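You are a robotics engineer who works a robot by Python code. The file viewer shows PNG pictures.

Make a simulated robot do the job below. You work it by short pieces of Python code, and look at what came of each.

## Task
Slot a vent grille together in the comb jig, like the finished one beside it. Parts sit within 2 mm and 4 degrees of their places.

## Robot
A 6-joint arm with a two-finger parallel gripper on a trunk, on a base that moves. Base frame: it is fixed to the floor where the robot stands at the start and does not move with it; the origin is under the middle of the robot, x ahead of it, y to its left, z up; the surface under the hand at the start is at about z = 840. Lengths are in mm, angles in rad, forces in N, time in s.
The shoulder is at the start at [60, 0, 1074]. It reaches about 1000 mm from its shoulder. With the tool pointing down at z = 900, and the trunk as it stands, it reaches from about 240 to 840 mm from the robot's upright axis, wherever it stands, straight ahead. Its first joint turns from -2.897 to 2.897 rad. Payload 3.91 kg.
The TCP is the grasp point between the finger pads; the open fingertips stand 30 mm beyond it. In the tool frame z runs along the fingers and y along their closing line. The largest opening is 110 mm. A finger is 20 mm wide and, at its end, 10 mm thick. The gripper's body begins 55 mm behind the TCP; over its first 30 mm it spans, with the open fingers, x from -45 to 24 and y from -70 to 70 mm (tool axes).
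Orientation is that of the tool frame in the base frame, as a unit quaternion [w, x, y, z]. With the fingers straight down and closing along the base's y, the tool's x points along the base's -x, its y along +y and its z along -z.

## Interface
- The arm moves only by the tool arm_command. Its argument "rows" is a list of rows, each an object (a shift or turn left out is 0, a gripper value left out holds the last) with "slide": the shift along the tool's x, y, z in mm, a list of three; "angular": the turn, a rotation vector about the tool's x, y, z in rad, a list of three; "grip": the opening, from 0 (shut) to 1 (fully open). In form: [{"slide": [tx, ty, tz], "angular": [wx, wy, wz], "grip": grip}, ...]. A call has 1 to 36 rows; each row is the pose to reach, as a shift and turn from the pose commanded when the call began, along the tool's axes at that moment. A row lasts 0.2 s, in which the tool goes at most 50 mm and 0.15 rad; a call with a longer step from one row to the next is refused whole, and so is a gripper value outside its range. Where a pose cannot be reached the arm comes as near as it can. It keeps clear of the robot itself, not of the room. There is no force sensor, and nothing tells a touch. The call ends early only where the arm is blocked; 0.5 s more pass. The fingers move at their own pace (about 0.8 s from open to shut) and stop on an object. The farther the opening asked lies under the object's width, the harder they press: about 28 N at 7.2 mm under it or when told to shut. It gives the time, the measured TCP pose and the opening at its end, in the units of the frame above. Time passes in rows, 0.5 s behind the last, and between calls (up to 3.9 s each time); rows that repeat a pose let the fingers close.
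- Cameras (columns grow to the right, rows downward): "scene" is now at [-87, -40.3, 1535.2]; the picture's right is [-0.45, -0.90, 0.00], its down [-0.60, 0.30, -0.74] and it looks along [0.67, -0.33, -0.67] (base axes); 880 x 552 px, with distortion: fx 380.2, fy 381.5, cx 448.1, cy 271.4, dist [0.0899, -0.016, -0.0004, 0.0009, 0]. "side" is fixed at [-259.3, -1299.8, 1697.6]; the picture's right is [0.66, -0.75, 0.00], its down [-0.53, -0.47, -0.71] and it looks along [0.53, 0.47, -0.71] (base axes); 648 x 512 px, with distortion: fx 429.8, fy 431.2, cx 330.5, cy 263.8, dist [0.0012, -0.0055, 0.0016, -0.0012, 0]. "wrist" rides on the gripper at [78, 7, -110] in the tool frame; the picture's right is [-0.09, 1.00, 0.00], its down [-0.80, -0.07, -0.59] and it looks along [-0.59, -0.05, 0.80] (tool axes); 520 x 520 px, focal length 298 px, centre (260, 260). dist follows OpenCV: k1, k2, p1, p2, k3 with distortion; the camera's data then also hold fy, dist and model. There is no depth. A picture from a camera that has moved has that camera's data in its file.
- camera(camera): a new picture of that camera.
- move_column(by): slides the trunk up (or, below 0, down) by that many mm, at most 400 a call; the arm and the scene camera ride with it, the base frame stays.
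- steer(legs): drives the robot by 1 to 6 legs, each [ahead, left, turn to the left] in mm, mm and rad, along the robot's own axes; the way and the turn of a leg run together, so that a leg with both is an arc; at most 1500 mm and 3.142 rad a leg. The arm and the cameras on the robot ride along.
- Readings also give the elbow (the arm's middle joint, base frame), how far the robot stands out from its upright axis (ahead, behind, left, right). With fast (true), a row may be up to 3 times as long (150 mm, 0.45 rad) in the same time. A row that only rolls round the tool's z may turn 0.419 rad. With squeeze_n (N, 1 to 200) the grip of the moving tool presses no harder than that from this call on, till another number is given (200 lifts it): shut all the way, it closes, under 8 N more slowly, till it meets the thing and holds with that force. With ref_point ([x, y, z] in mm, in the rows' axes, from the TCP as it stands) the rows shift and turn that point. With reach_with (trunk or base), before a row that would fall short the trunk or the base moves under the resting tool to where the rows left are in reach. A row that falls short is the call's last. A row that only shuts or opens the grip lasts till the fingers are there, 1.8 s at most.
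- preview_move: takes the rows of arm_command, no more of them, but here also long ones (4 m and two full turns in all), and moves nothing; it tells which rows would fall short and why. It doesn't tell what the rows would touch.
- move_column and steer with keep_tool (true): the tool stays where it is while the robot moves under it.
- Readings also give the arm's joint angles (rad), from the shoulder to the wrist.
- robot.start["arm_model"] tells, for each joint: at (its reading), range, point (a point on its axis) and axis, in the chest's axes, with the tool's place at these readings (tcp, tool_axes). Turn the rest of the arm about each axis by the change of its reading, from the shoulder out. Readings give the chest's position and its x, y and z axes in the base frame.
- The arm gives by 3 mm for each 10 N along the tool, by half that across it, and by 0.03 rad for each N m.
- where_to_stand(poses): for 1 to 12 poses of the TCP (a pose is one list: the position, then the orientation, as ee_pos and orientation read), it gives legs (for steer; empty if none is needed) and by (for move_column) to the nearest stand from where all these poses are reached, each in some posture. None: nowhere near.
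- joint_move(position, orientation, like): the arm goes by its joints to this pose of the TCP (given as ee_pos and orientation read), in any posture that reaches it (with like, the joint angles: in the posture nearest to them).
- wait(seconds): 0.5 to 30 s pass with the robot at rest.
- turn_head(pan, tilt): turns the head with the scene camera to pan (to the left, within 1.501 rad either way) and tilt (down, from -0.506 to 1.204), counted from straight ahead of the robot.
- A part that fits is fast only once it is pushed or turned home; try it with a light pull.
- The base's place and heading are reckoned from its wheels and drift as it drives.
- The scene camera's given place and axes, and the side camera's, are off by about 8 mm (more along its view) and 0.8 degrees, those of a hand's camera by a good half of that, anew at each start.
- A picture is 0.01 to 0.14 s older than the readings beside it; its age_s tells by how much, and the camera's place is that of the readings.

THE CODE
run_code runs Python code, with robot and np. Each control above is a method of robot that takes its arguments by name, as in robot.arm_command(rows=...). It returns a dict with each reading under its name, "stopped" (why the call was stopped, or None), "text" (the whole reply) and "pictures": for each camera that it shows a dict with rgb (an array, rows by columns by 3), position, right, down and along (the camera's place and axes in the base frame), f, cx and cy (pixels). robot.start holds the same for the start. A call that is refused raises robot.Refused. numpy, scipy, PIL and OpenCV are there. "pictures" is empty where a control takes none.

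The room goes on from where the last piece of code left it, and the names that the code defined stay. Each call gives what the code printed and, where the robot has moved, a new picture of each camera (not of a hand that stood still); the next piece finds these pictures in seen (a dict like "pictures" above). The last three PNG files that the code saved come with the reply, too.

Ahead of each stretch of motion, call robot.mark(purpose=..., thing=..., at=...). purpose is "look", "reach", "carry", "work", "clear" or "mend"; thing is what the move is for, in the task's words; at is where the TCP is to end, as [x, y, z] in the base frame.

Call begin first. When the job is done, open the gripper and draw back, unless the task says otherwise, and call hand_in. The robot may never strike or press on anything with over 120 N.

Request:
begin()

```text
The code runs in /workdir/runs/start0.
t: 0.0
ee_pos: [500.1, 87.6, 1176.7]
orientation: [0.0, -0.001, 1.0, 0.001]
grip_width: 109.7
joint angles: [-0.34, 0.344, 0.0, 1.405, 0.0, 1.395, 0.34]
elbow: [149.8, 32.8, 1496.8]
trunk travel left (down, up): [-489.0, 51.0]
robot x, y, heading: [3.4, -1.2, 0.002]
stands out: [547.0, 280.0, 280.0, 280.0]
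chest position: [0.1, 0.6, 1074.4]
chest axes: [[1.0, 0.0, -0.0007], [0.0, 1.0, -0.0003], [0.0007, 0.0003, 1.0]]
head pan, tilt: [-0.463, 0.733]
at 0 s; pictures: scene, wrist, side
```

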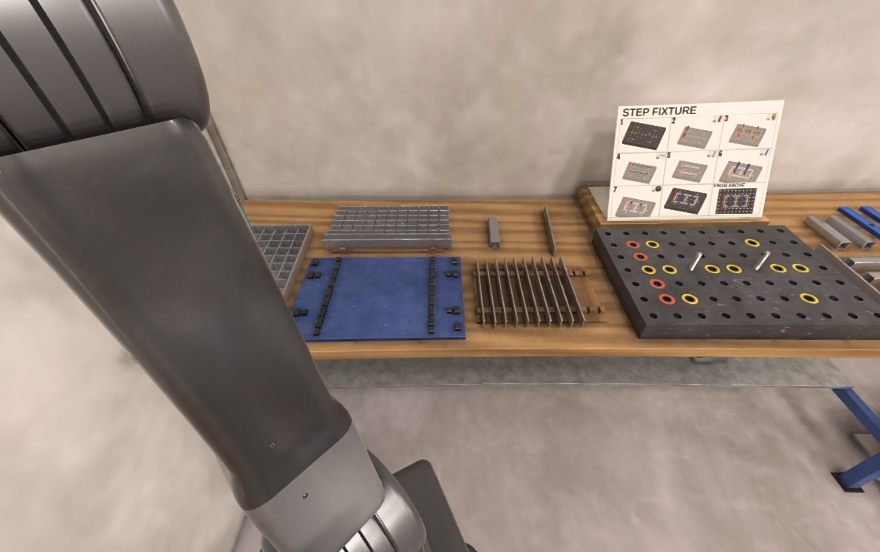

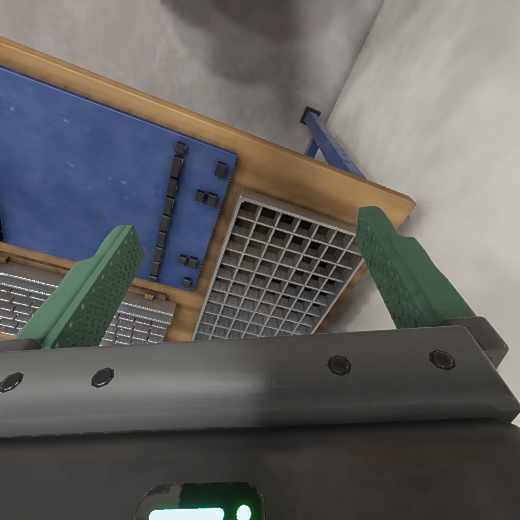

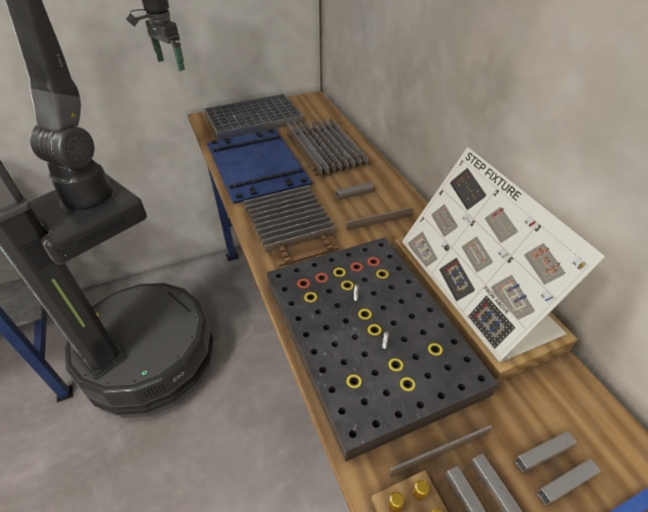

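```python
from PIL import Image
import cv2, json
S=robot.start
print(S.keys())
print(S['text'])
for k,p in S['pictures'].items():
    print(k,{a:b for a,b in p.items() if a!='rgb'})
print(S['arm_model'])
def crop(p,box,s,name):
    im=Image.fromarray(p['rgb'] if isinstance(p,dict) else p).crop(box)
    im=im.resize((int(im.width*s),int(im.height*s)),Image.BICUBIC); im.save(name)
crop(S['pictures']['scene'],(230,180,630,370),4,'a.png')
crop(S['pictures']['side'],(180,80,430,280),5,'b.png')
crop(S['pictures']['wrist'],(0,60,420,360),3,'c.png')
```

```text
dict_keys(['stopped', 'text', 't', 'ee_pos', 'orientation', 'grip_width', 'joint angles', 'elbow', 'trunk travel left (down, up)', 'robot x, y, heading', 'stands out', 'chest position', 'chest axes', 'head pan, tilt', 'pictures', 'arm_model'])
t: 0.0
ee_pos: [500.1, 87.6, 1176.7]
orientation: [0.0, -0.001, 1.0, 0.001]
grip_width: 109.7
joint angles: [-0.34, 0.344, 0.0, 1.405, 0.0, 1.395, 0.34]
elbow: [149.8, 32.8, 1496.8]
trunk travel left (down, up): [-489.0, 51.0]
robot x, y, heading: [3.4, -1.2, 0.002]
stands out: [547.0, 280.0, 280.0, 280.0]
chest position: [0.1, 0.6, 1074.4]
chest axes: [[1.0, 0.0, -0.0007], [0.0, 1.0, -0.0003], [0.0007, 0.0003, 1.0]]
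head pan, tilt: [-0.463, 0.733]
scene {'position': array([ -87. ,  -40.3, 1535.2]), 'right': array([-4.459e-01, -8.951e-01,  6.000e-04]), 'down': array([-0.599 ,  0.2979, -0.7432]), 'along': array([ 0.6651, -0.3318, -0.669 ]), 'f': 380.2, 'cx': 448.1, 'cy': 271.4, 'fy': 381.5, 'dist': array([ 0.0899, -0.016 , -0.0004,  0.0009,  0.    ]), 'model': 'radial', 'age_s': 0.116}
wrist {'position': array([ 422.7,   93.8, 1287.9]), 'right': array([ 0.088 ,  0.9961, -0.0014]), 'down': array([ 0.8009, -0.0699,  0.5948]), 'along': array([ 0.5924, -0.0534, -0.8039]), 'f': 298.4, 'cx': 260.0, 'cy': 260.0, 'age_s': 0.12}
side {'position': array([ -259.3, -1299.8,  1697.6]), 'right': array([ 0.6647, -0.7471,  0.    ]), 'down': array([-0.5283, -0.47  , -0.7072]), 'along': array([ 0.5283,  0.47  , -0.7071]), 'f': 429.8, 'cx': 330.5, 'cy': 263.8, 'fy': 431.2, 'dist': array([ 0.0012, -0.0055,  0.0016, -0.0012,  0.    ]), 'model': 'radial', 'age_s': 0.142}
{'at': [-0.34051, 0.34313, 0.0, 1.40464, 0.0, 1.39382, 0.34051], 'range': [[-2.86234, 2.86234], [-1.46608, 2.05949], [0.0, 0.0], [0.03491, 2.6529], [-2.86234, 2.86234], [-2.00713, 2.00713], [-3.00197, 3.00197]], 'point': [[59.3, -0.3, -179.8], [59.2, -0.4, 0.2], [100.0, 14.1, 121.7], [150.9, 32.1, 422.0], [249.5, 67.0, 352.6], [498.5, 86.2, 309.7], [498.5, 86.2, 239.7]], 'axis': [[0.0007, 0.0003, -1.0], [-0.3339, 0.9426, 0.0001], [0.0, 0.0, 0.0], [-0.3339, 0.9426, 0.0001], [0.928, 0.3288, -0.1753], [-0.3339, 0.9426, 0.0], [0.0006, 0.0003, -1.0]], 'slides': [False, False, False, False, False, False, False], 'tcp': [498.6, 86.2, 104.7], 'tool_axes': [[-1.0, 0.0, -0.0006], [0.0, 1.0, 0.0003], [0.0006, 0.0003, -1.0]]}
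at 0 s; pictures: a.png, b.png, c.png
```

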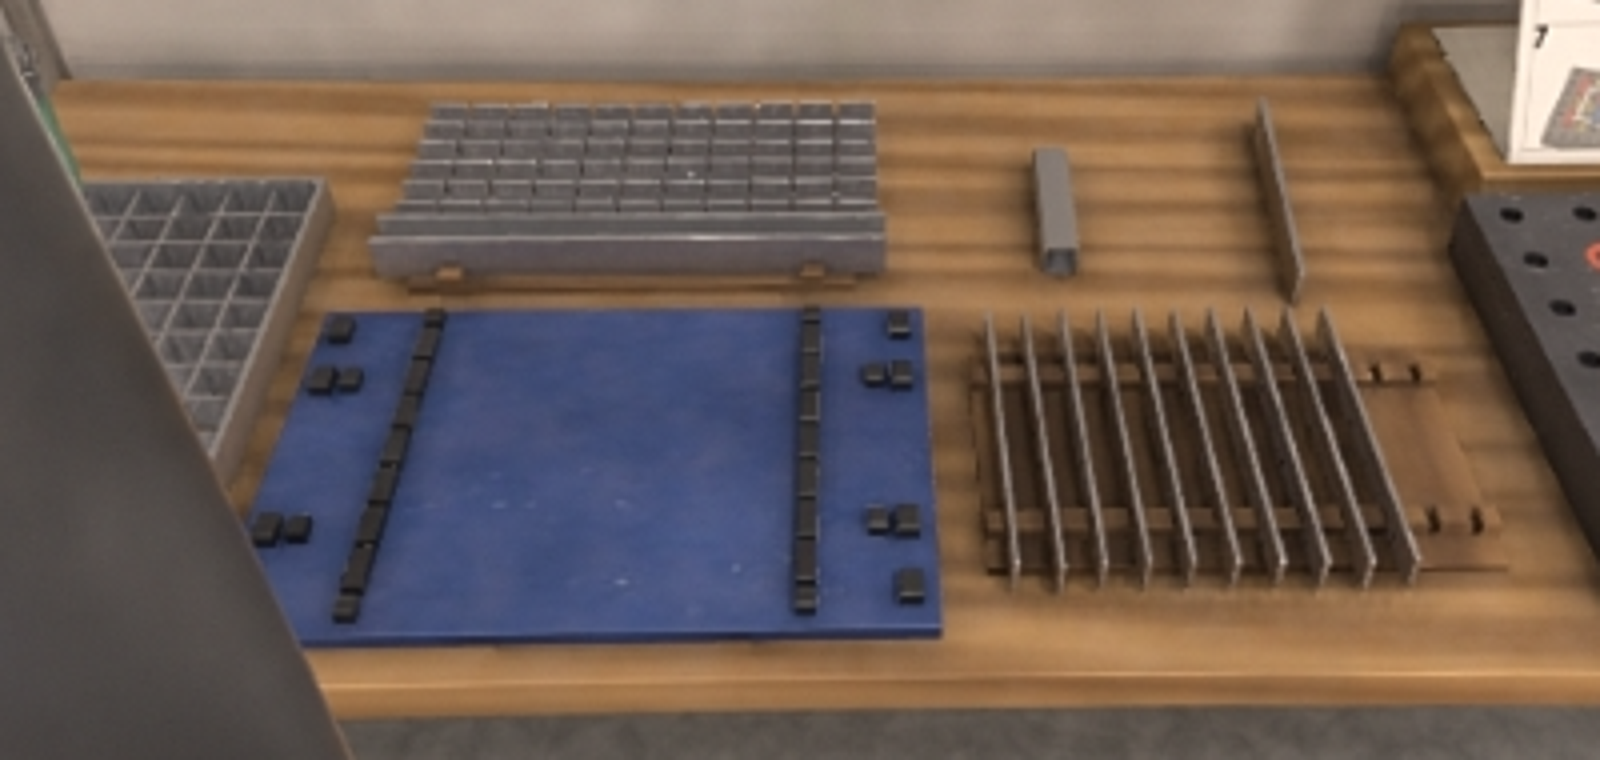

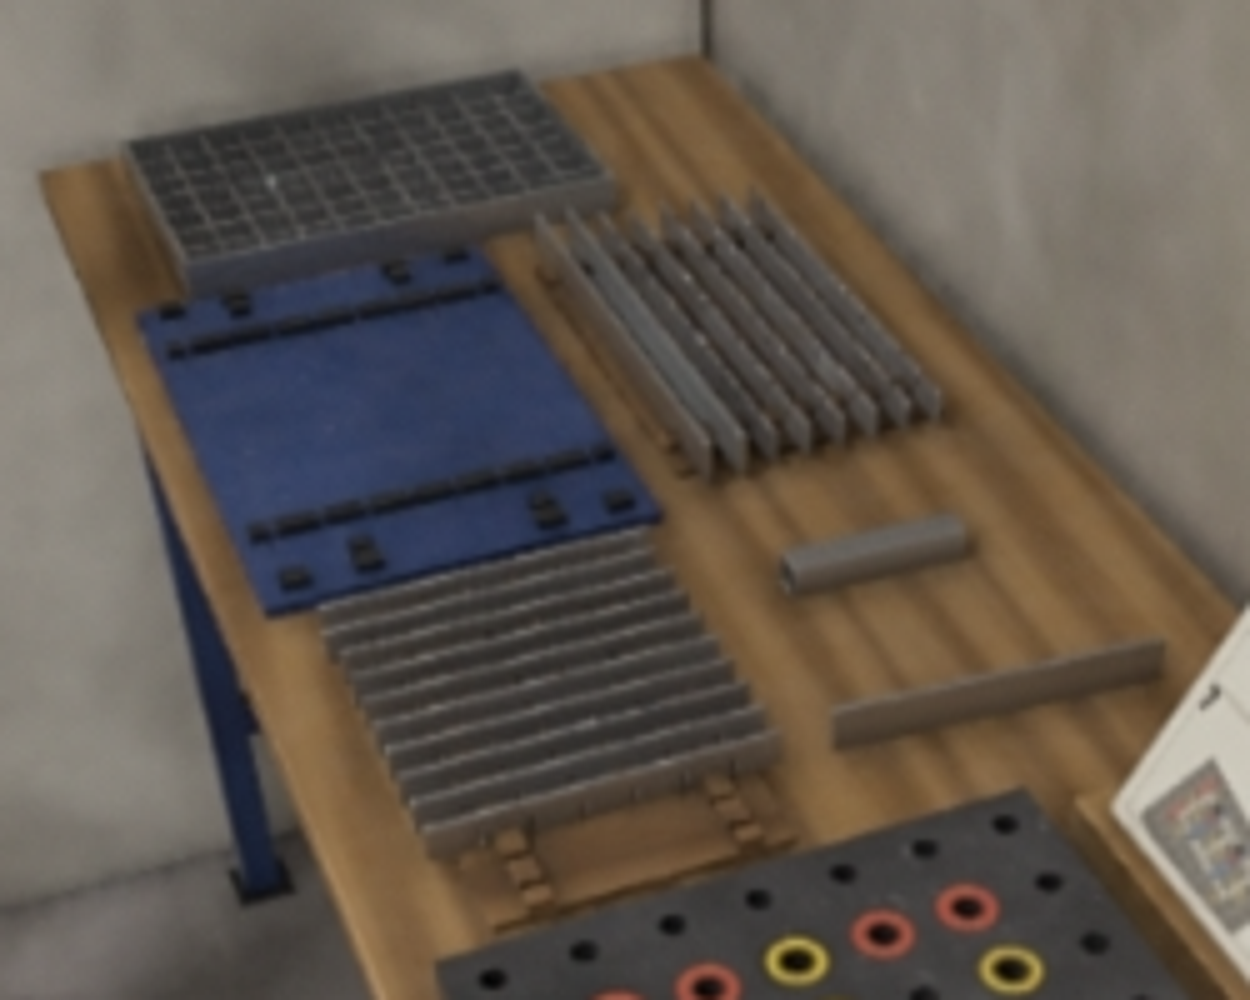

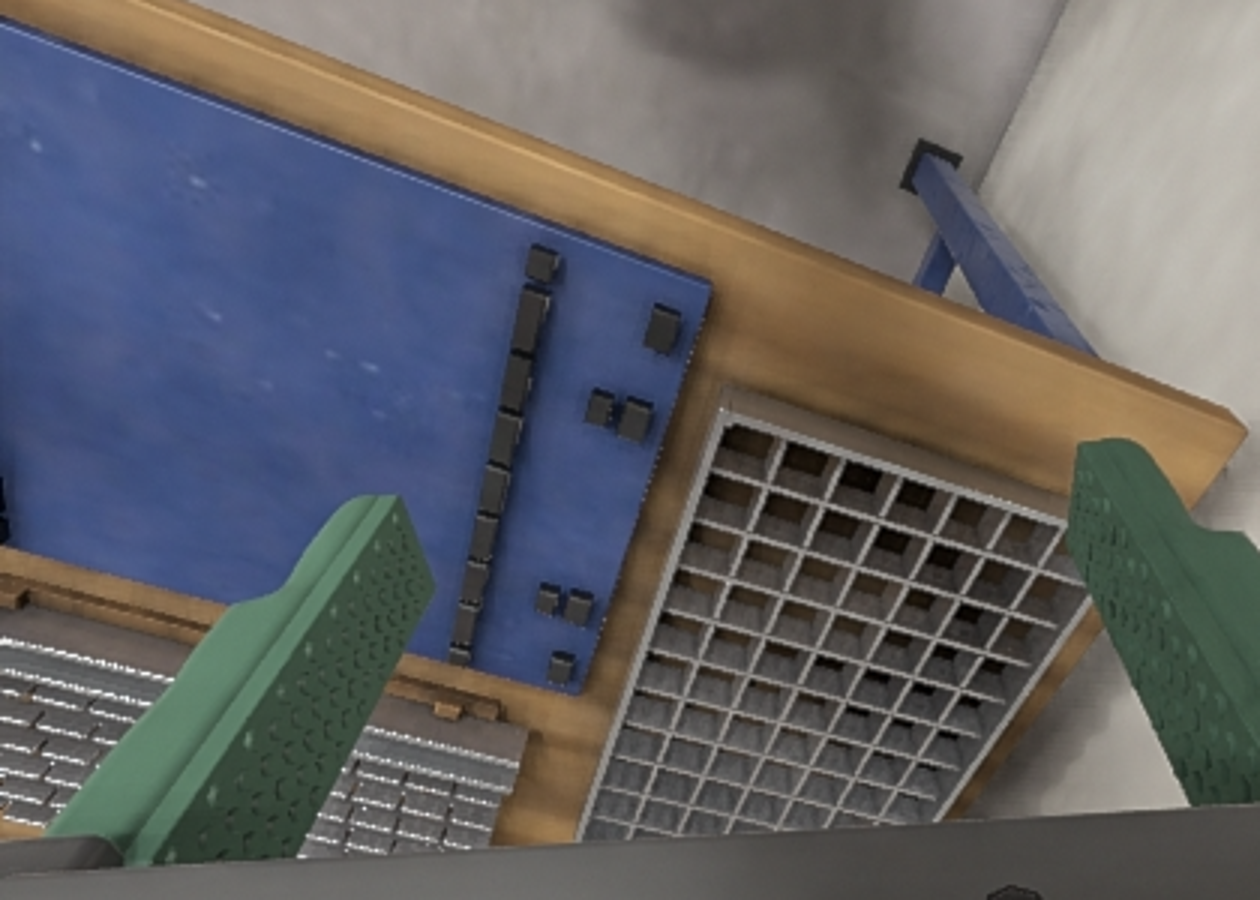

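```python
from scipy.spatial.transform import Rotation as Rot
def camR(p): return np.array([p['right'],p['down'],p['along']],float)
def proj(p,X):
    X=np.asarray(X,float); sh=X.shape[:-1]
    c=(X.reshape(-1,3)-p['position'])@camR(p).T
    x=c[:,0]/c[:,2]; y=c[:,1]/c[:,2]
    if 'dist' in p and p['dist'] is not None:
        k1,k2,p1,p2,k3=p['dist']; r2=x*x+y*y; g=1+k1*r2+k2*r2**2+k3*r2**3
        x,y=x*g+2*p1*x*y+p2*(r2+2*x*x), y*g+p1*(r2+2*y*y)+2*p2*x*y
    return np.stack([p['f']*x+p['cx'],p.get('fy',p['f'])*y+p['cy']],-1).reshape(sh+(2,))
def ray(p,uv):
    uv=np.asarray(uv,float).reshape(-1,2)
    K=np.array([[p['f'],0,p['cx']],[0,p.get('fy',p['f']),p['cy']],[0,0,1]])
    d=np.array(p['dist'],float) if 'dist' in p else np.zeros(5)
    n=cv2.undistortPoints(uv.reshape(-1,1,2),K,d).reshape(-1,2)
    return np.c_[n,np.ones(len(n))]@camR(p)
def onz(p,uv,z):
    r=ray(p,uv); t=(z-p['position'][2])/r[:,2]
    return p['position']+r*t[:,None]
sc=S['pictures']['scene']; wr=S['pictures']['wrist']; sd=S['pictures']['side']
c=np.array([[327,312],[921,309],[942,627]])/4+[230,180]-0.5
print(onz(sc,c,848))
print(onz(wr,np.array([[710,285],[580,690]])/3+[0,60]-0.5,848))
print(onz(sd,np.array([[138,315],[268,607],[660,513],[485,247]])/5+[180,80]-0.5,848))
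print(onz(sc,[[330,343],[600,341],[860,341]],840))
print(onz(sc,[[250,200],[560,198]],840))
```

```text
[[ 817.40519558  -65.57952993  848.        ]
 [ 636.6660187  -438.00834609  848.        ]
 [ 383.06540259 -317.73696229  848.        ]]
[[553.79680319  46.84394313 848.        ]
 [807.66259275 -74.25061268 848.        ]]
[[ 554.15085805   66.31350515  848.        ]
 [ 380.65433706 -303.94779288  848.        ]
 [ 629.01036175 -421.83794591  848.        ]
 [ 808.51501687  -55.73136872  848.        ]]
[[  508.03726667   -41.37142689   840.        ]
 [  244.44298028  -586.19870712   840.        ]
 [   14.16911852 -1073.06838309   840.        ]]
[[1217.81179928   50.13579772  840.        ]
 [ 768.78336261 -895.49909268  840.        ]]
at 0 s; pictures: none, as the robot has not moved
```

```python
TH=-0.448
def T2B(P,th=None):
    th=TH if th is None else th
    P=np.asarray(P,float); c,s=np.cos(th),np.sin(th)
    return np.stack([c*P[...,0]-s*P[...,1],s*P[...,0]+c*P[...,1],P[...,2]],-1)
def B2T(P,th=None):
    th=TH if th is None else th
    return T2B(P,-th)
def ortho(p,a0,a1,b0,b1,z,s,name=None,grid=50,tf=None):
    tf=tf or T2B
    a=a1-(np.arange(int((a1-a0)*s))+.5)/s; b=b1-(np.arange(int((b1-b0)*s))+.5)/s
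    A,B=np.meshgrid(a,b,indexing='ij')
    uv=proj(p,tf(np.stack([A,B,np.full_like(A,z)],-1))).astype(np.float32)
    im=cv2.remap(p['rgb'],uv[...,0],uv[...,1],cv2.INTER_CUBIC)
    if grid:
        for g in np.arange(np.ceil(a0/grid)*grid,a1,grid):
            y=int((a1-g)*s); cv2.line(im,(0,y),(12,y),(255,255,0),1); cv2.putText(im,'%d'%g,(14,y+4),0,.4,(255,255,0),1)
        for g in np.arange(np.ceil(b0/grid)*grid,b1,grid):
            x=int((b1-g)*s); cv2.line(im,(x,0),(x,12),(255,255,0),1); cv2.putText(im,'%d'%g,(x-12,24),0,.4,(255,255,0),1)
    if name: Image.fromarray(im).save(name)
    return im
ortho(sc,420,1120,-550,620,872,1.4,'a.png')
ortho(sd,420,1120,-550,620,872,1.4,'b.png')
ortho(wr,420,1120,-150,620,872,1.8,'c.png');
```

```text
at 0 s; pictures: a.png, b.png, c.png
```

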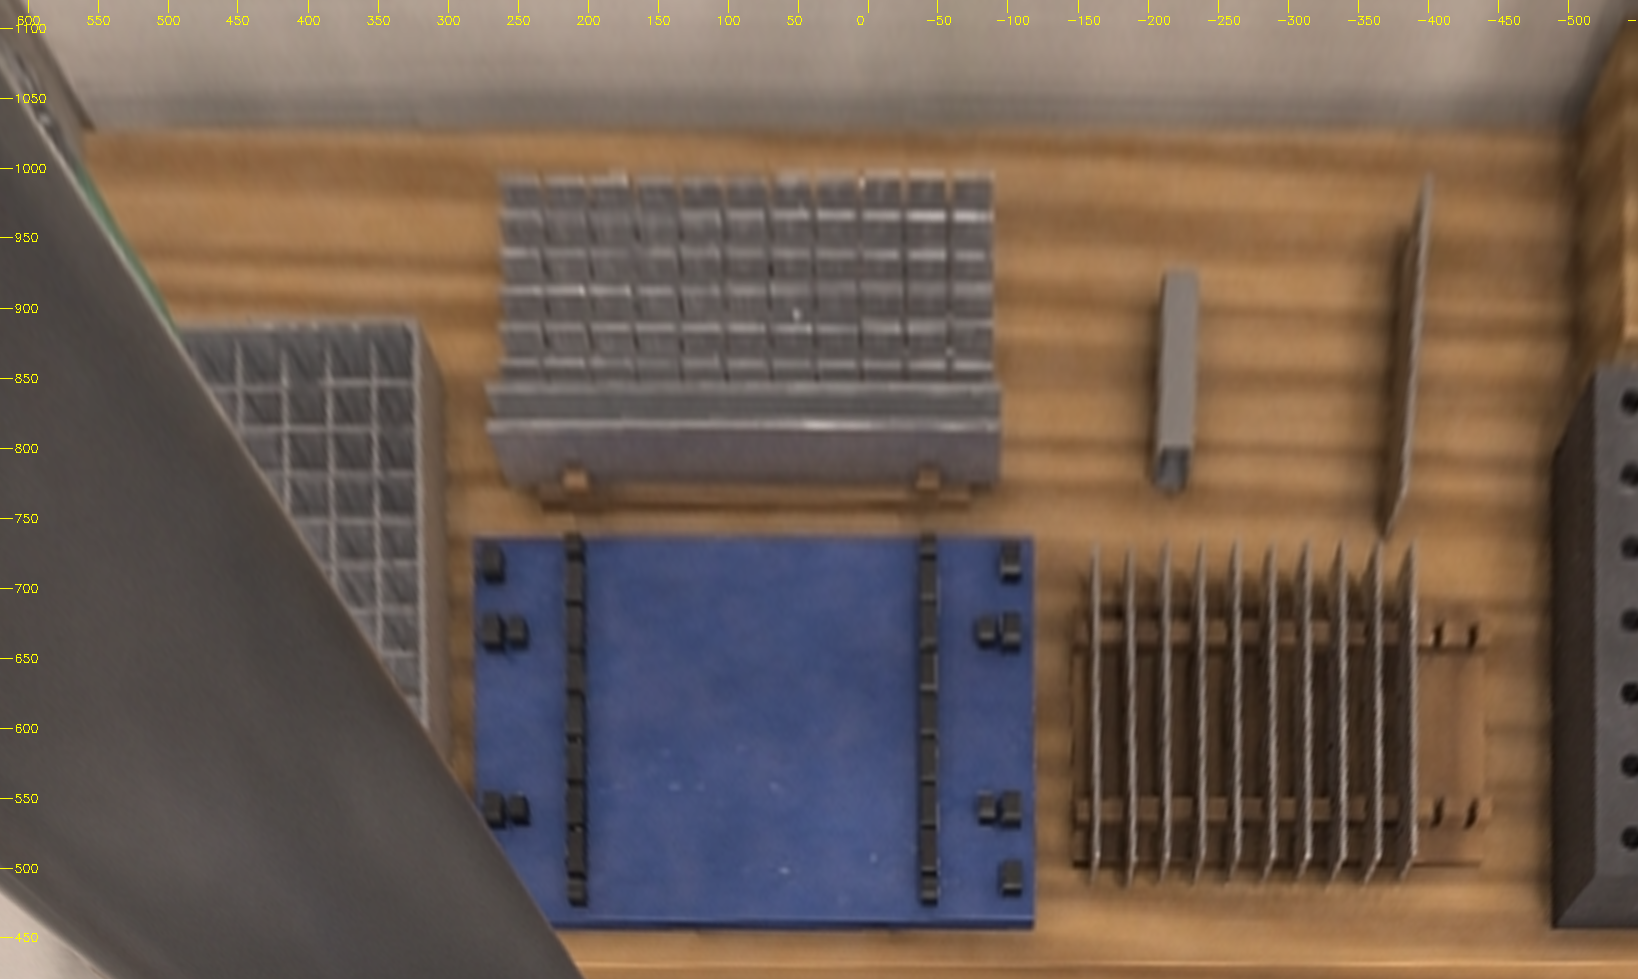

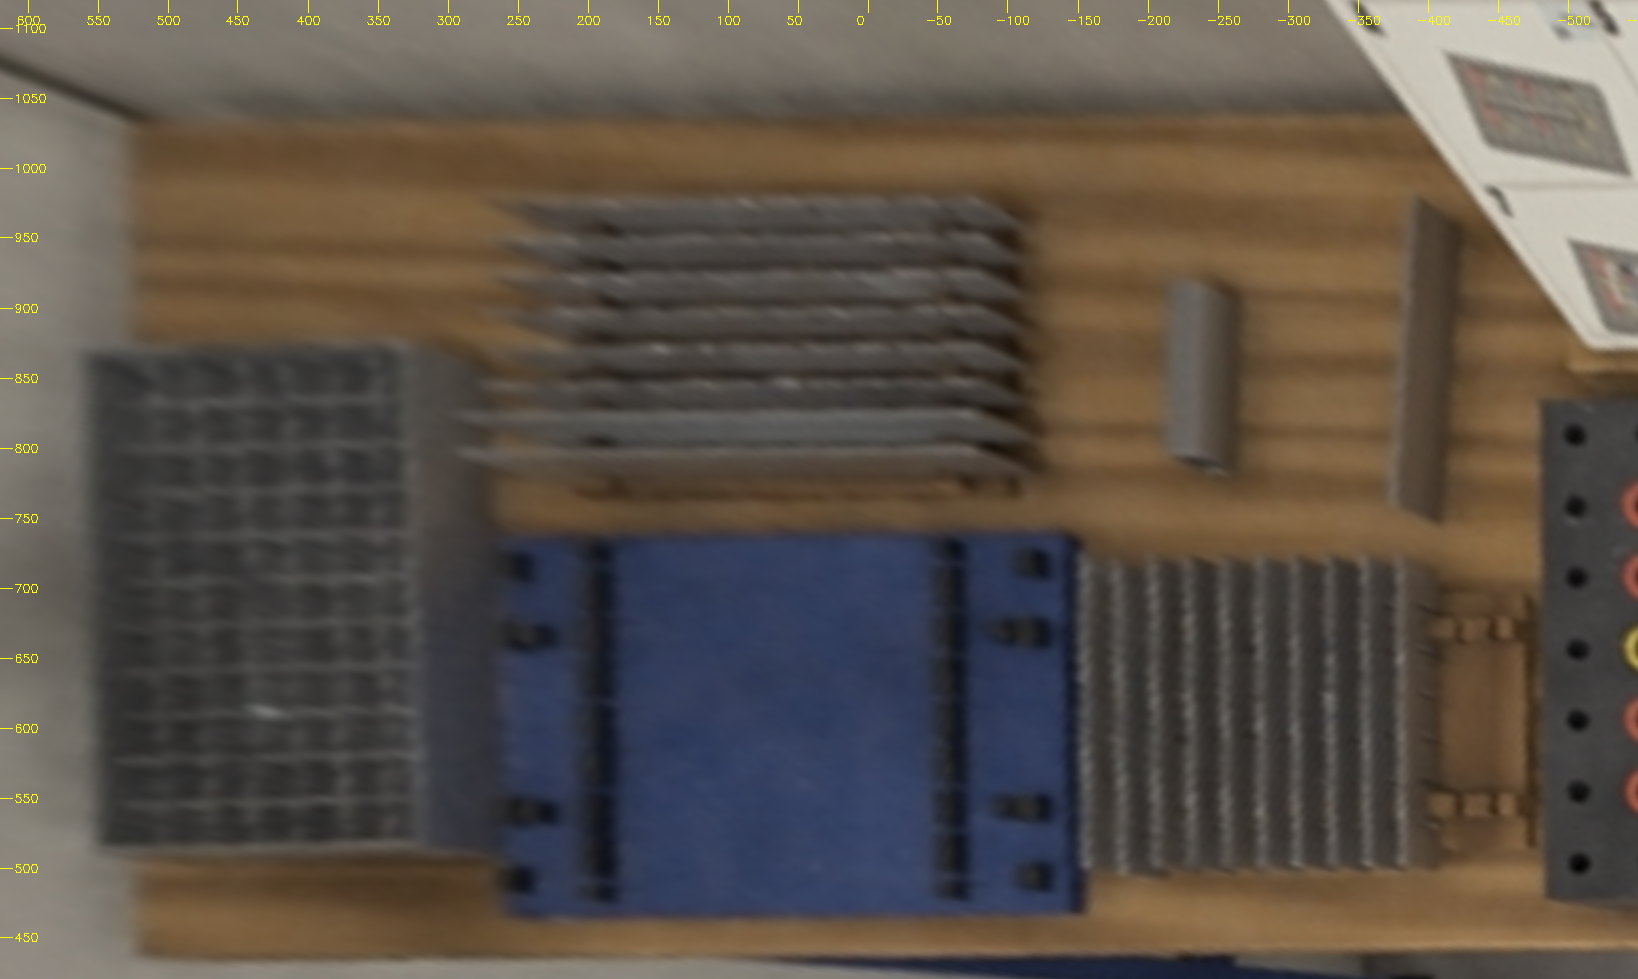

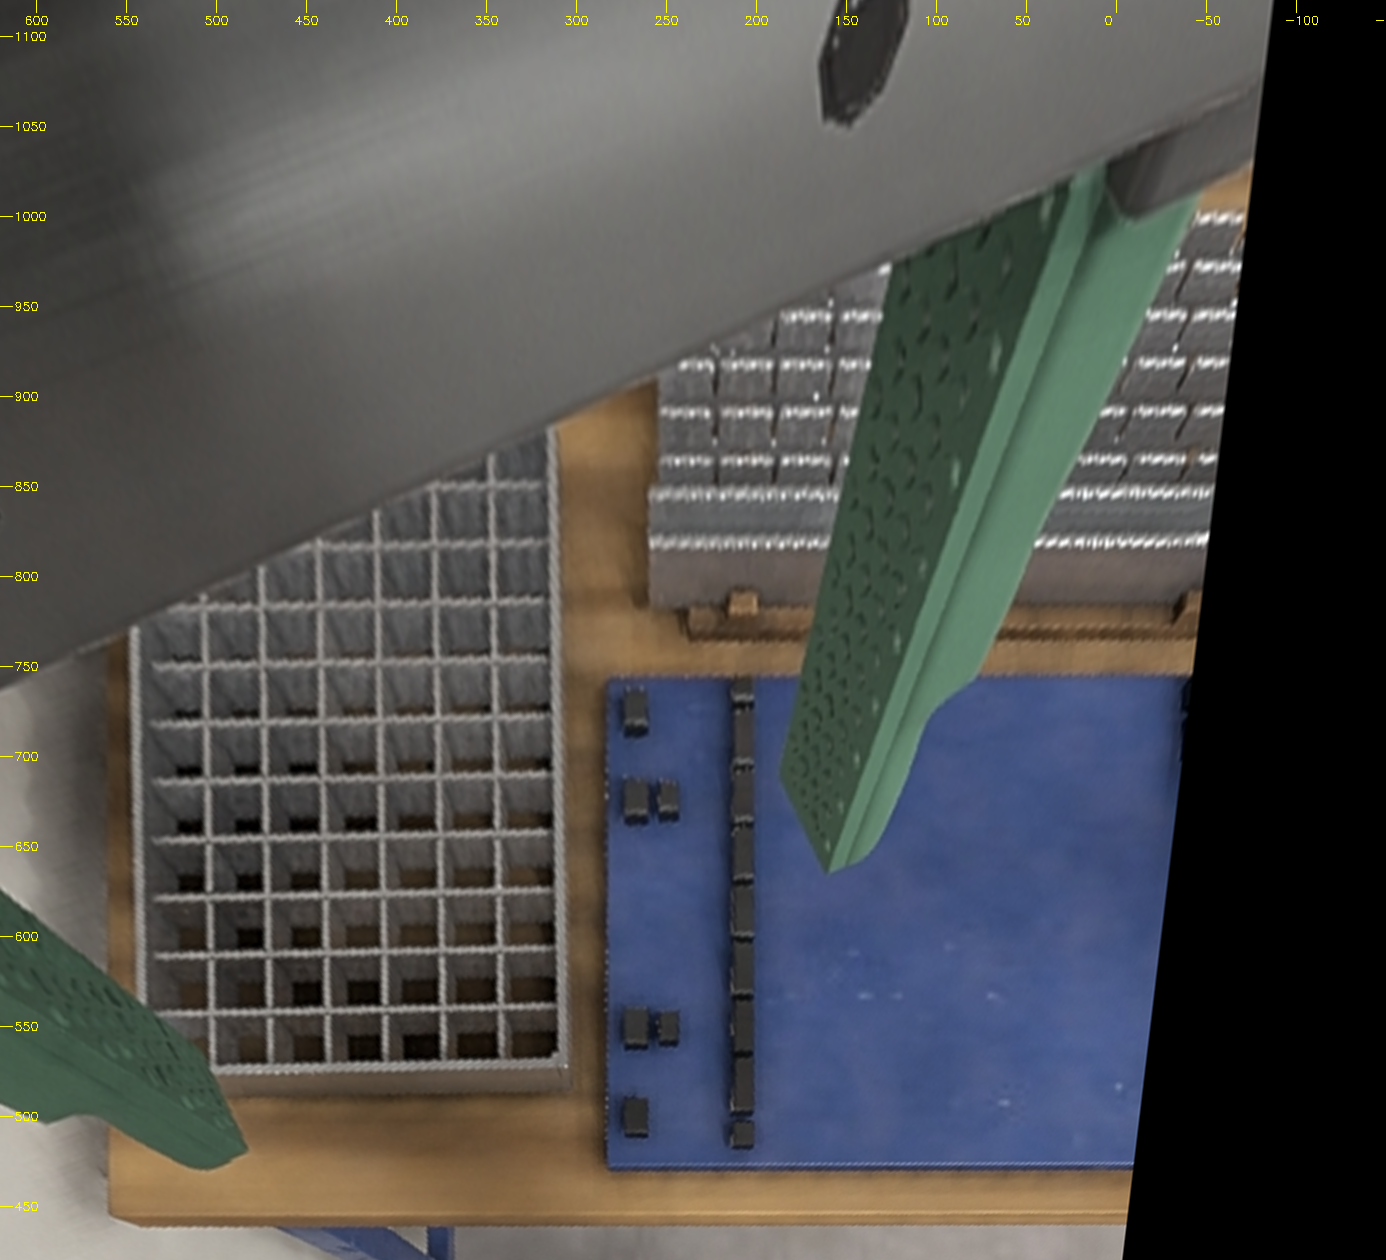

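```python
import time
ortho(sd,400,1120,-1500,-300,860,1.3,'a.png')
crop(sd,(340,390,648,512),5,'b.png')
crop(sc,(700,170,880,360),6,'c.png')
```

```text
at 0 s; pictures: a.png, b.png, c.png
```

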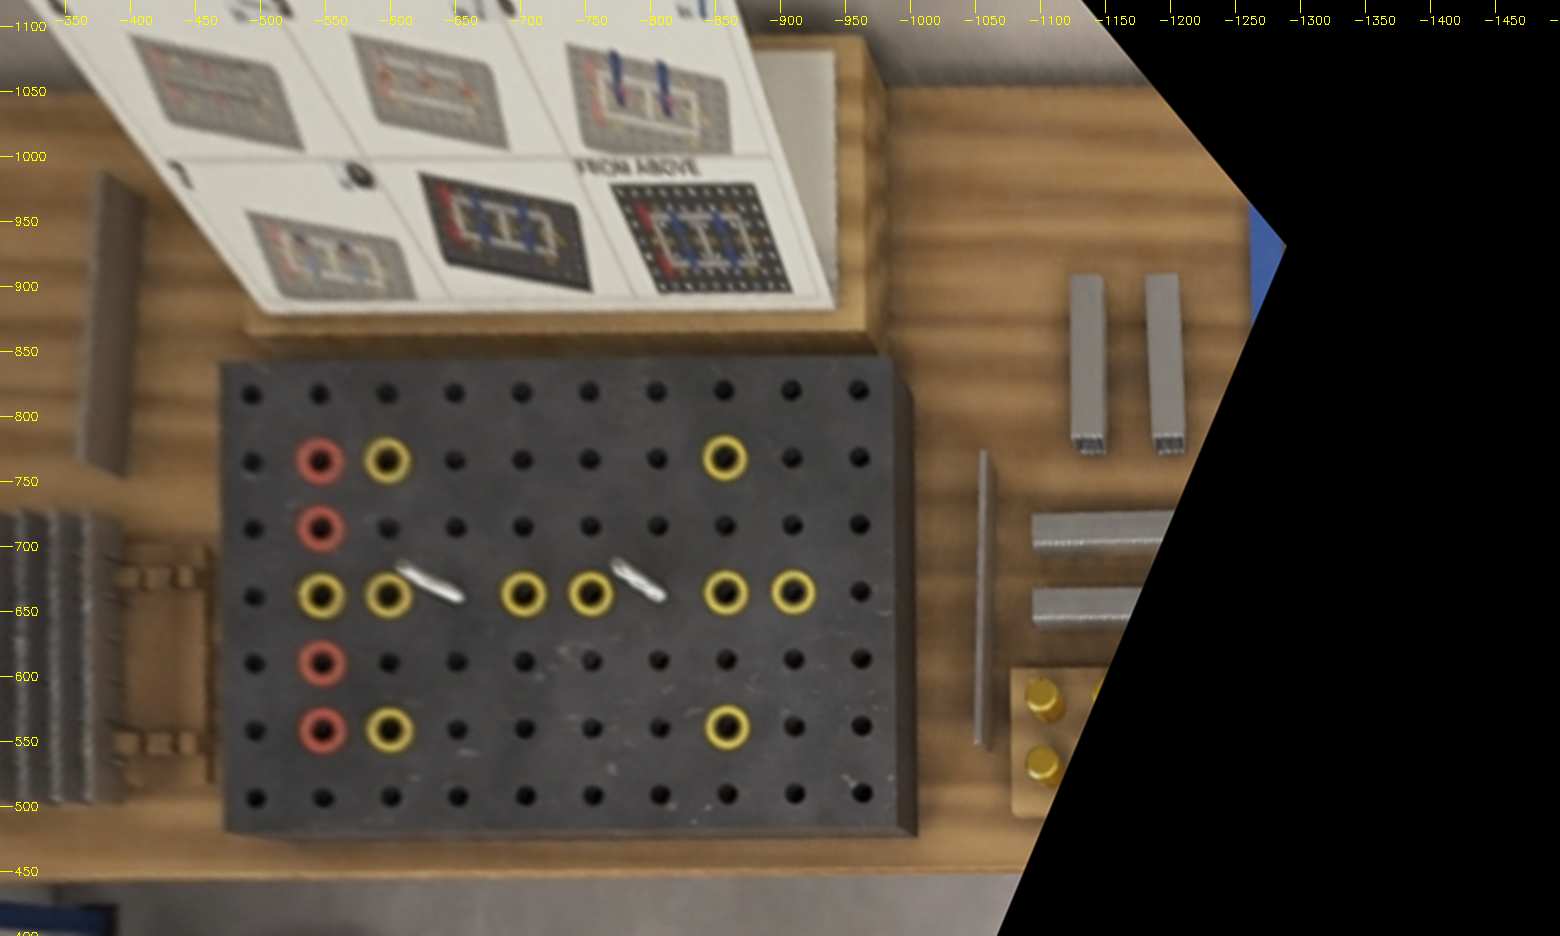

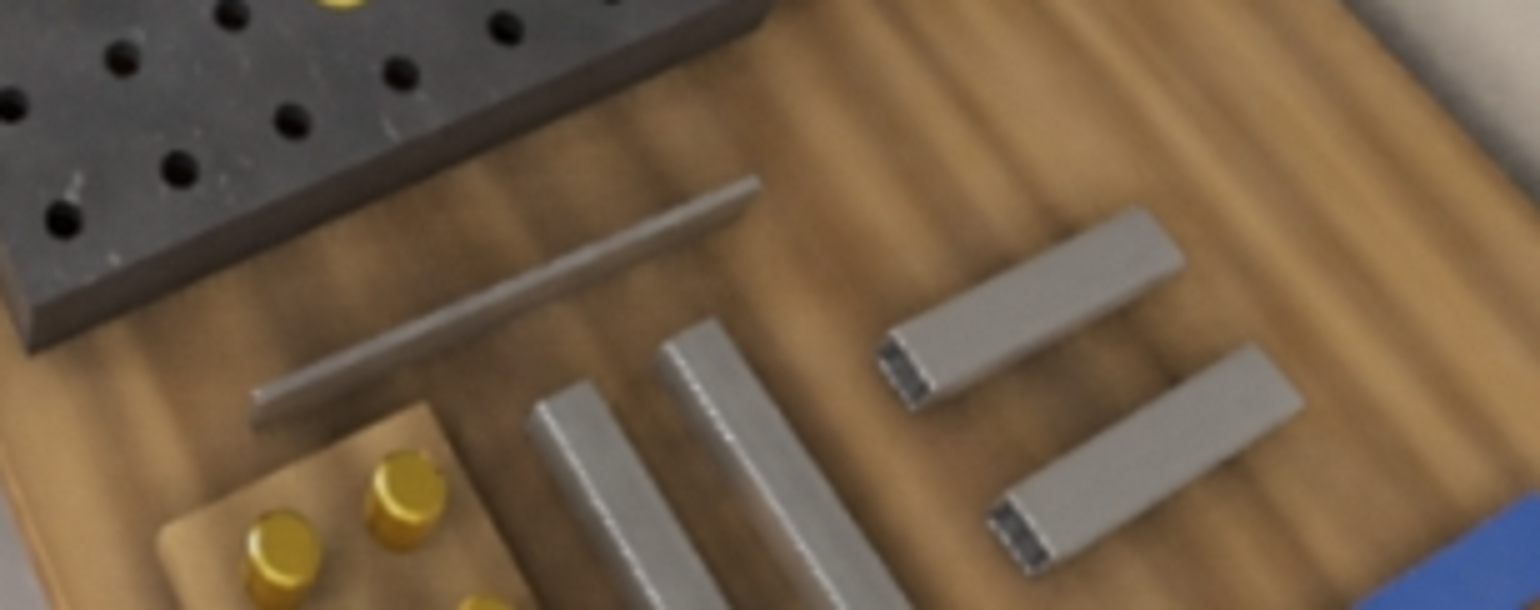

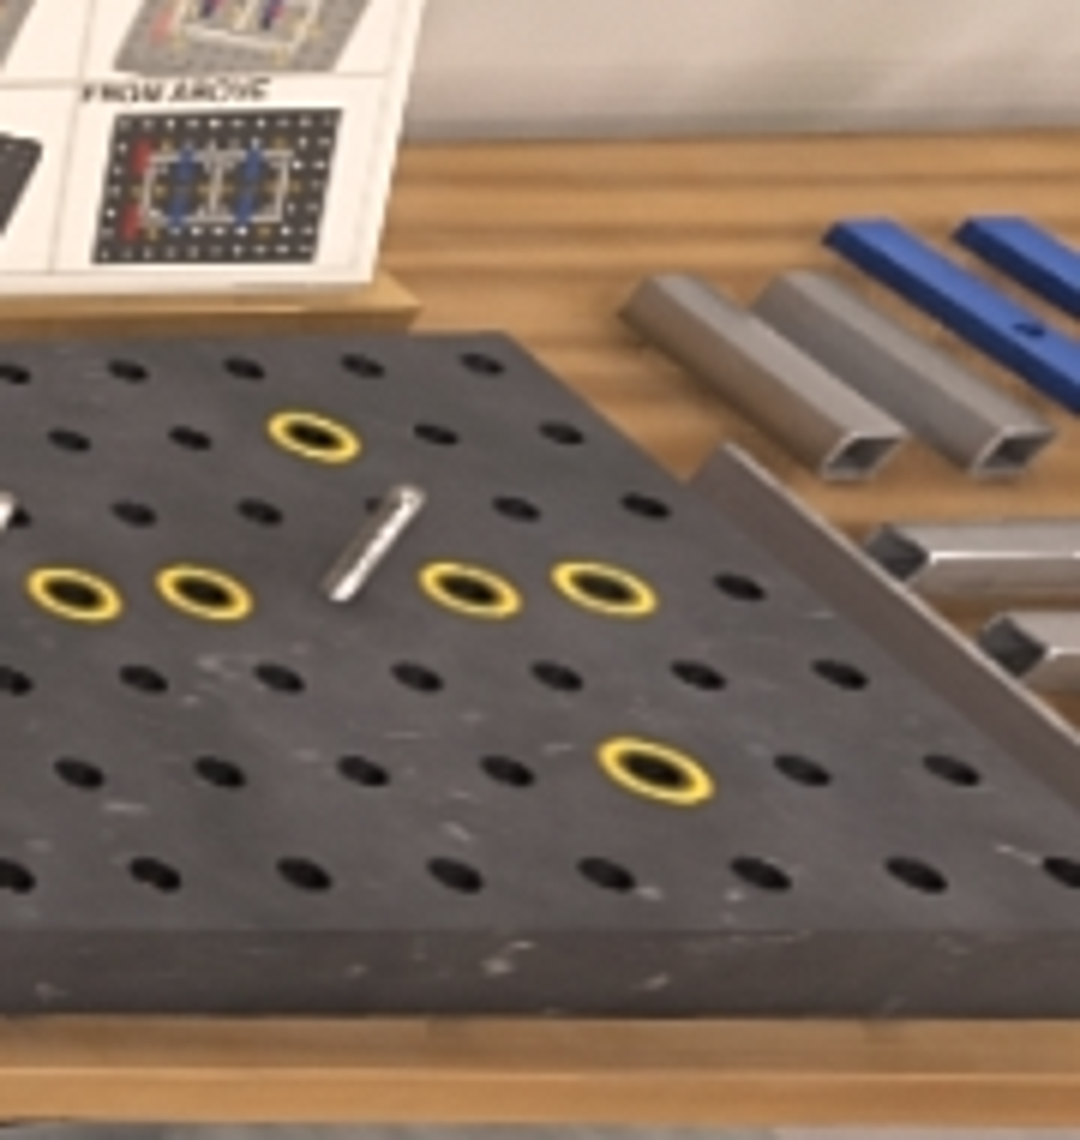

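```python
crop(sc,(300,330,880,552),2.8,'a.png')
crop(sd,(0,60,330,440),3.5,'b.png')
print('foot R',B2T(onz(sc,[[848,482]],0)))
print('foot L wrist',B2T(onz(wr,[[311,115]],0)),'side',B2T(onz(sd,[[232,255]],0)))
for z in (0,100,200,300,400,500): print(z,B2T(onz(sc,[[840,388],[500,384],[335,386]],z)).round())
def quatT(yaw):  # tool down, tool x at bench angle yaw
    a=yaw+TH; x=np.array([np.cos(a),np.sin(a),0]); z=np.array([0,0,-1.]); R=np.c_[x,np.cross(z,x),z]
    q=Rot.from_matrix(R).as_quat(); return [q[3],q[0],q[1],q[2]]
P=[list(T2B([990,85,890]))+quatT(np.pi/2),list(T2B([495,85,890]))+quatT(np.pi/2),list(T2B([610,-390,890]))+quatT(np.pi),list(T2B([865,-390,890]))+quatT(np.pi),list(T2B([610,258,890]))+quatT(np.pi)]
print(robot.where_to_stand(poses=[[float(v) for v in p] for p in P])['text'])
```

```text
foot R [[  509.86311776 -1502.5991893      0.        ]]
foot L wrist [[495.15966851 539.16903078   0.        ]] side [[493.20355358 564.41698043   0.        ]]
0 [[  880. -1759.     0.]
 [  884.  -323.     0.]
 [  887.   418.     0.]]
100 [[  819. -1650.   100.]
 [  823.  -306.   100.]
 [  825.   386.   100.]]
200 [[  757. -1540.   200.]
 [  761.  -290.   200.]
 [  764.   354.   200.]]
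300 [[  696. -1430.   300.]
 [  699.  -274.   300.]
 [  702.   322.   300.]]
400 [[  635. -1320.   400.]
 [  638.  -258.   400.]
 [  640.   290.   400.]]
500 [[  573. -1211.   500.]
 [  576.  -242.   500.]
 [  578.   258.   500.]]
legs: [[300.0, -300.0, 0.0]]
by: -200.0
at 0 s; pictures: scene, wrist, side, a.png, b.png
```

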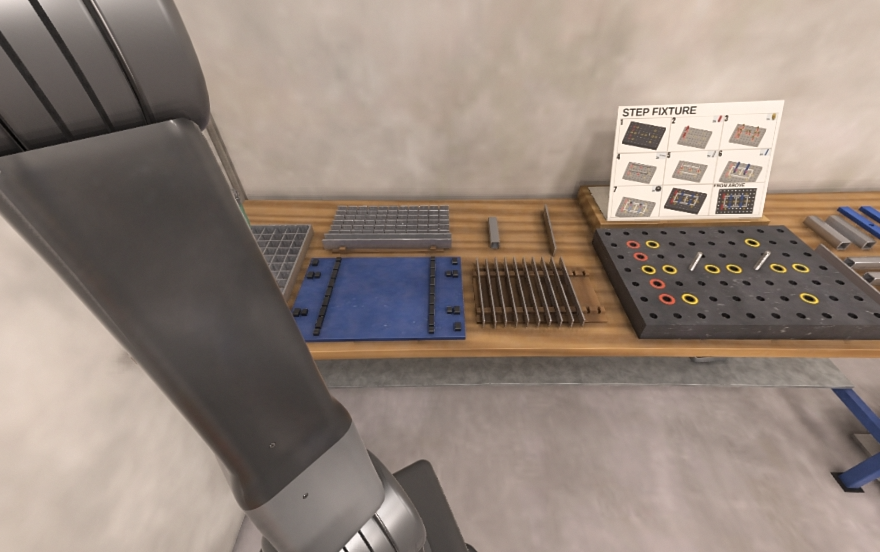

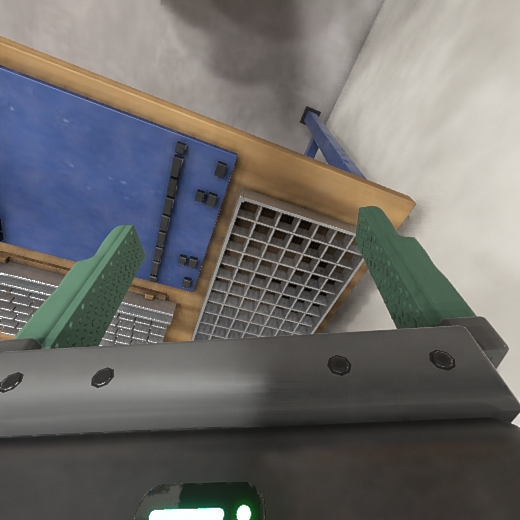

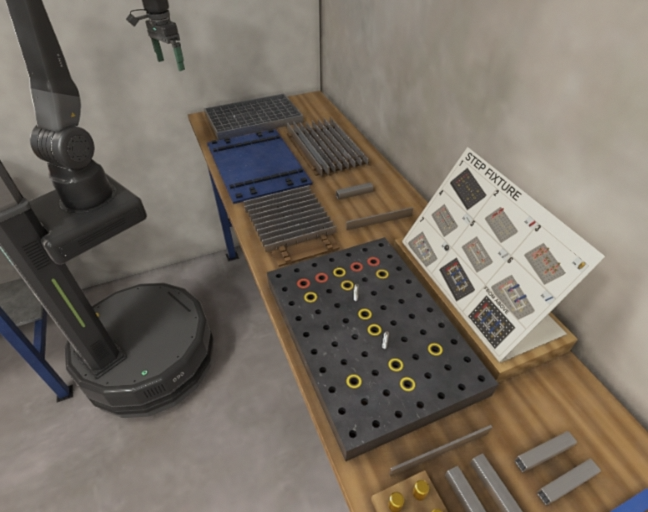

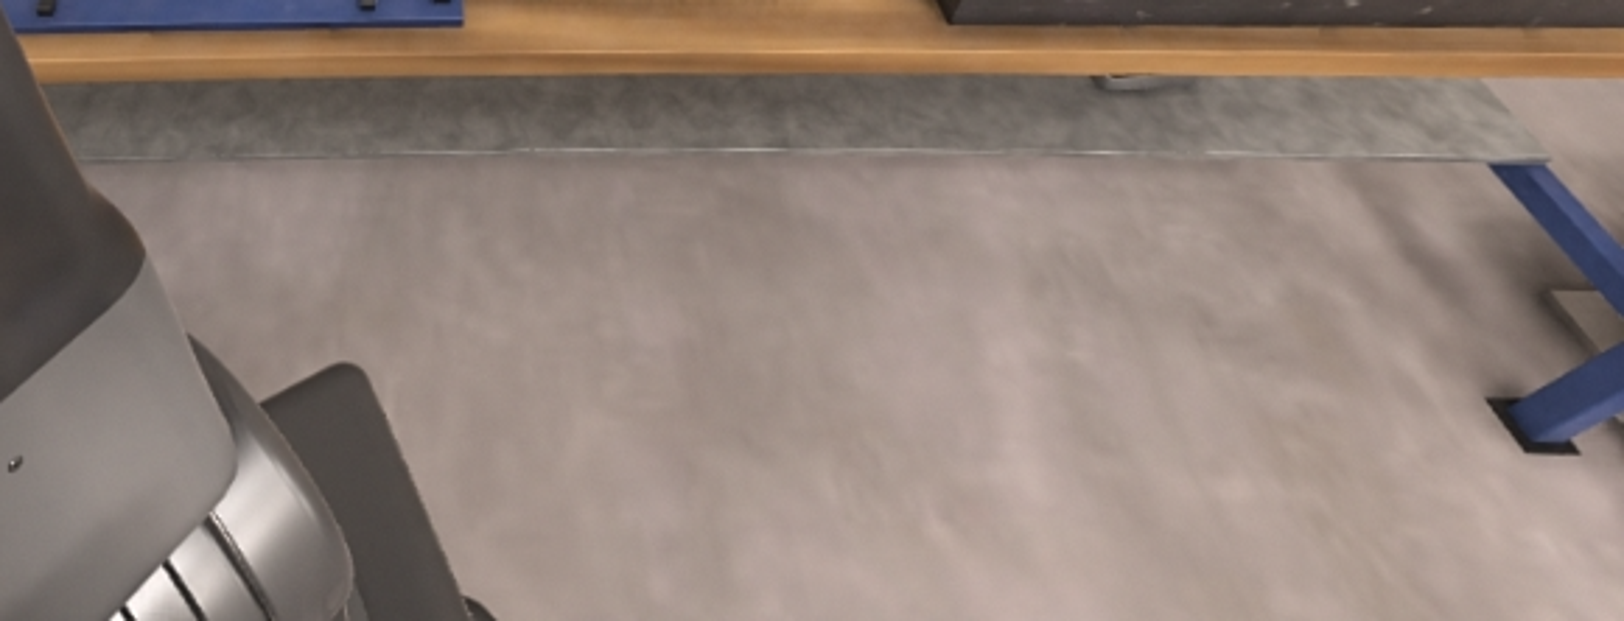

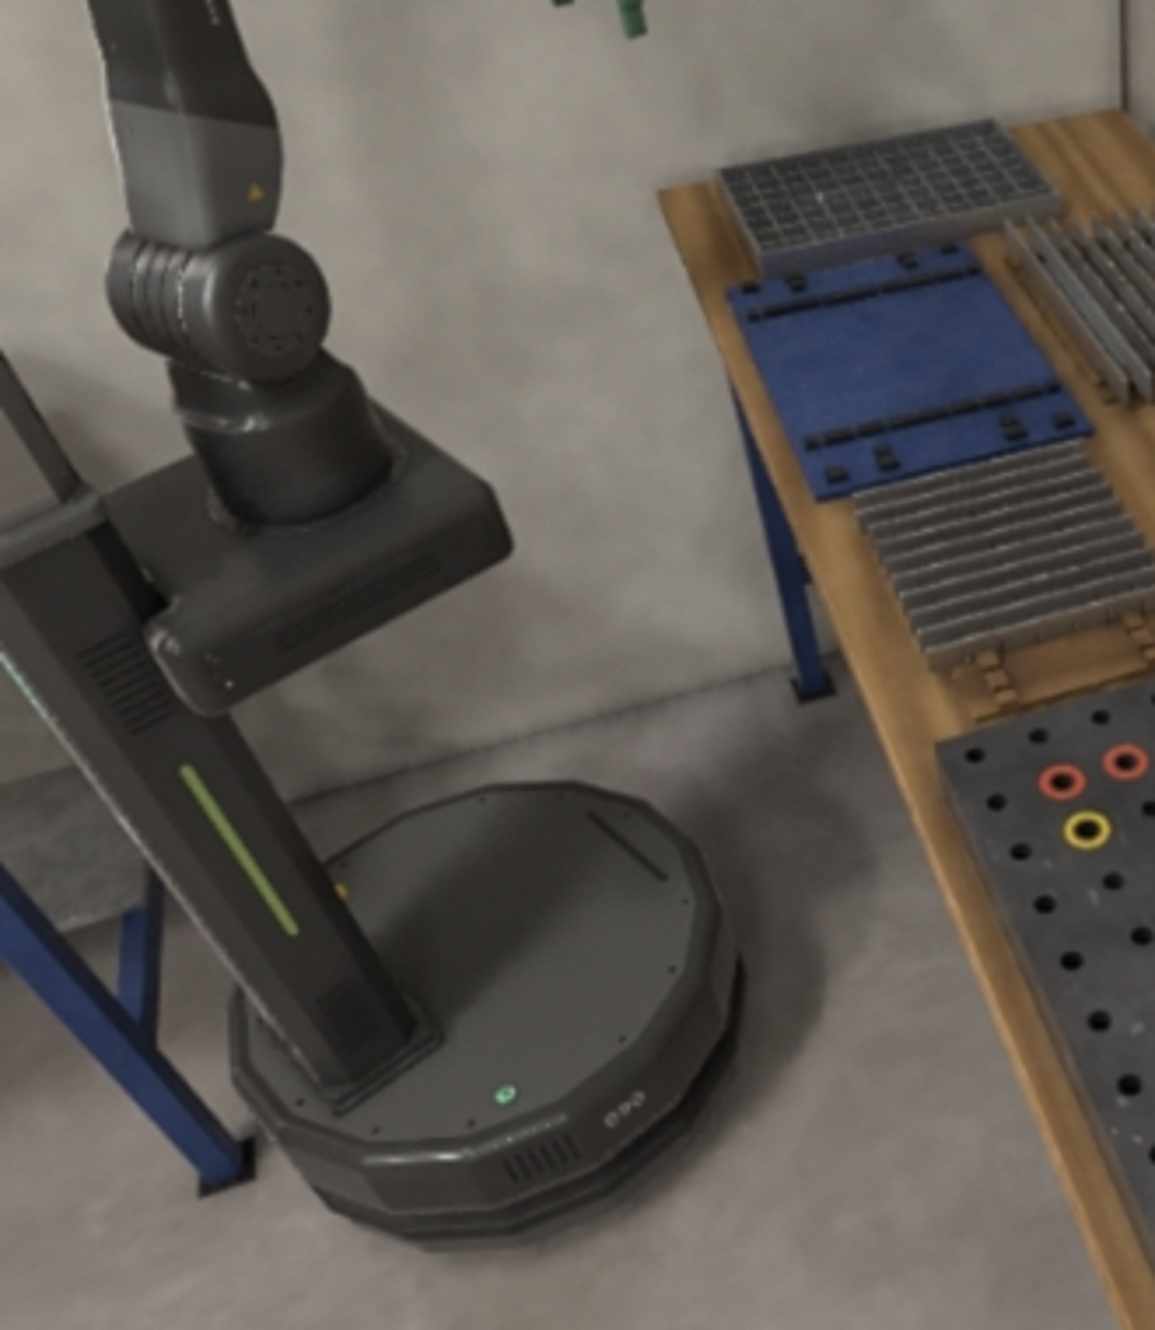

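```python
from scipy.optimize import least_squares
AM=S['arm_model']
def fk(q):
    R=np.eye(3); t=np.zeros(3)
    for i in range(7):
        ax=np.array(AM['axis'][i]); 
        if np.linalg.norm(ax)<.5: continue
        ax=ax/np.linalg.norm(ax); p=np.array(AM['point'][i]); Ri=Rot.from_rotvec(ax*(q[i]-AM['at'][i])).as_matrix()
        t=t+R@(p-Ri@p); R=R@Ri
    return R@np.array(AM['tool_axes']).T, R@np.array(AM['tcp'])+t
def ik(R,t,q0=None):
    q0=np.array(AM['at'] if q0 is None else q0); idx=[0,1,3,4,5,6]
    def f(x):
        q=np.zeros(7); q[idx]=x; R2,t2=fk(q); return np.r_[t2-t,200*Rot.from_matrix(R.T@R2).as_rotvec()]
    r=least_squares(f,q0[idx]); q=np.zeros(7); q[idx]=r.x; return q,np.linalg.norm(r.fun)
def Rdown(a):
    x=np.array([np.cos(a),np.sin(a),0]); z=np.array([0,0,-1.]); return np.c_[x,np.cross(z,x),z]
print(onz(sc,[[428,461]],890), onz(sd,[[146,60+540/3.5],[490/3.5,60+485/3.5]],850))
for st in [(180,-30),(200,-30)]:
  print(st)
  for nm,P,yw in [('farslat',[985,85,890],np.pi/2),('farslat hi',[985,85,970],np.pi/2),('near',[497,85,880],np.pi/2),('near hi',[497,85,1000],np.pi/2),('short',[610,-390,890],np.pi),('end1',[865,-390,890],np.pi),('endL',[610,258,890],np.pi)]:
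    q,e=ik(Rdown(yw),np.array(P)-[st[0],st[1],1074]); print(nm,q.round(2),round(e,1))
```

```text
[[ 161.05481813 -127.94517274  890.        ]] [[ 152.6379366  -155.99662064  850.        ]
 [ 184.44705383  -67.86058054  850.        ]]
(180, -30)
farslat [-0.24  1.35  0.    0.42 -0.    1.37  1.81] 0.0
farslat hi [-0.24  1.27  0.    0.37 -0.    1.5   1.81] 0.0
near [-0.65  0.66  0.    2.2   0.    0.28  2.22] 0.0
near hi [-0.65  0.27  0.    2.12  0.    0.75  2.22] 0.0
short [ 0.64  0.87  0.    1.5  -0.    0.77 -0.64] 0.0
end1 [ 0.43  1.25  0.    0.64 -0.    1.25 -0.43] 0.0
endL [-0.8   0.81  0.    1.65  0.    0.68  0.8 ] 0.0
(200, -30)
farslat [-0.25  1.29  0.    0.56 -0.    1.29  1.82] 0.0
farslat hi [-0.25  1.2   0.    0.51 -0.    1.43  1.82] 0.0
near [-0.7   0.65  0.    2.25  0.    0.24  2.27] 0.0
near hi [-0.7   0.23  0.    2.17  0.    0.74  2.27] 0.0
short [ 0.67  0.86  0.    1.54 -0.    0.74 -0.67] 0.0
end1 [ 0.44  1.21  0.    0.74 -0.    1.2  -0.44] 0.0
endL [-0.83  0.79  0.    1.7   0.    0.65  0.83] 0.0
at 0 s; pictures: none, as the robot has not moved
```

```python
import pickle, os
LOG=[]   # every wrist picture with its readings
def rd(r): return {k:r[k] for k in r if k not in('pictures','text','arm_model')}
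LOG.append(dict(tag='start',pic=wr,r=rd(S),stand=0))
robot.mark(purpose='reach',thing='long slats in their rack',at=[float(v) for v in T2B([695,68,1177])])
r=robot.steer(legs=[[187,-63.4,-0.448]])
print(r['text'])
```

```text
t: 2.0
ee_pos: [654.2, -242.5, 1177.7]
orientation: [-0.001, 0.223, 0.975, 0.001]
grip_width: 109.7
joint angles: [-0.34, 0.344, 0.0, 1.403, 0.0, 1.395, 0.34]
elbow: [317.9, -139.2, 1496.4]
trunk travel left (down, up): [-489.0, 51.0]
robot x, y, heading: [164.5, -101.1, -0.451]
stands out: [548.0, 280.0, 280.0, 280.0]
chest position: [166.9, -102.4, 1073.8]
chest axes: [[0.9001, -0.4358, -0.0009], [0.4358, 0.9001, -0.0003], [0.001, -0.0001, 1.0]]
head pan, tilt: [-0.463, 0.733]
at 2 s; pictures: scene, wrist, side
```

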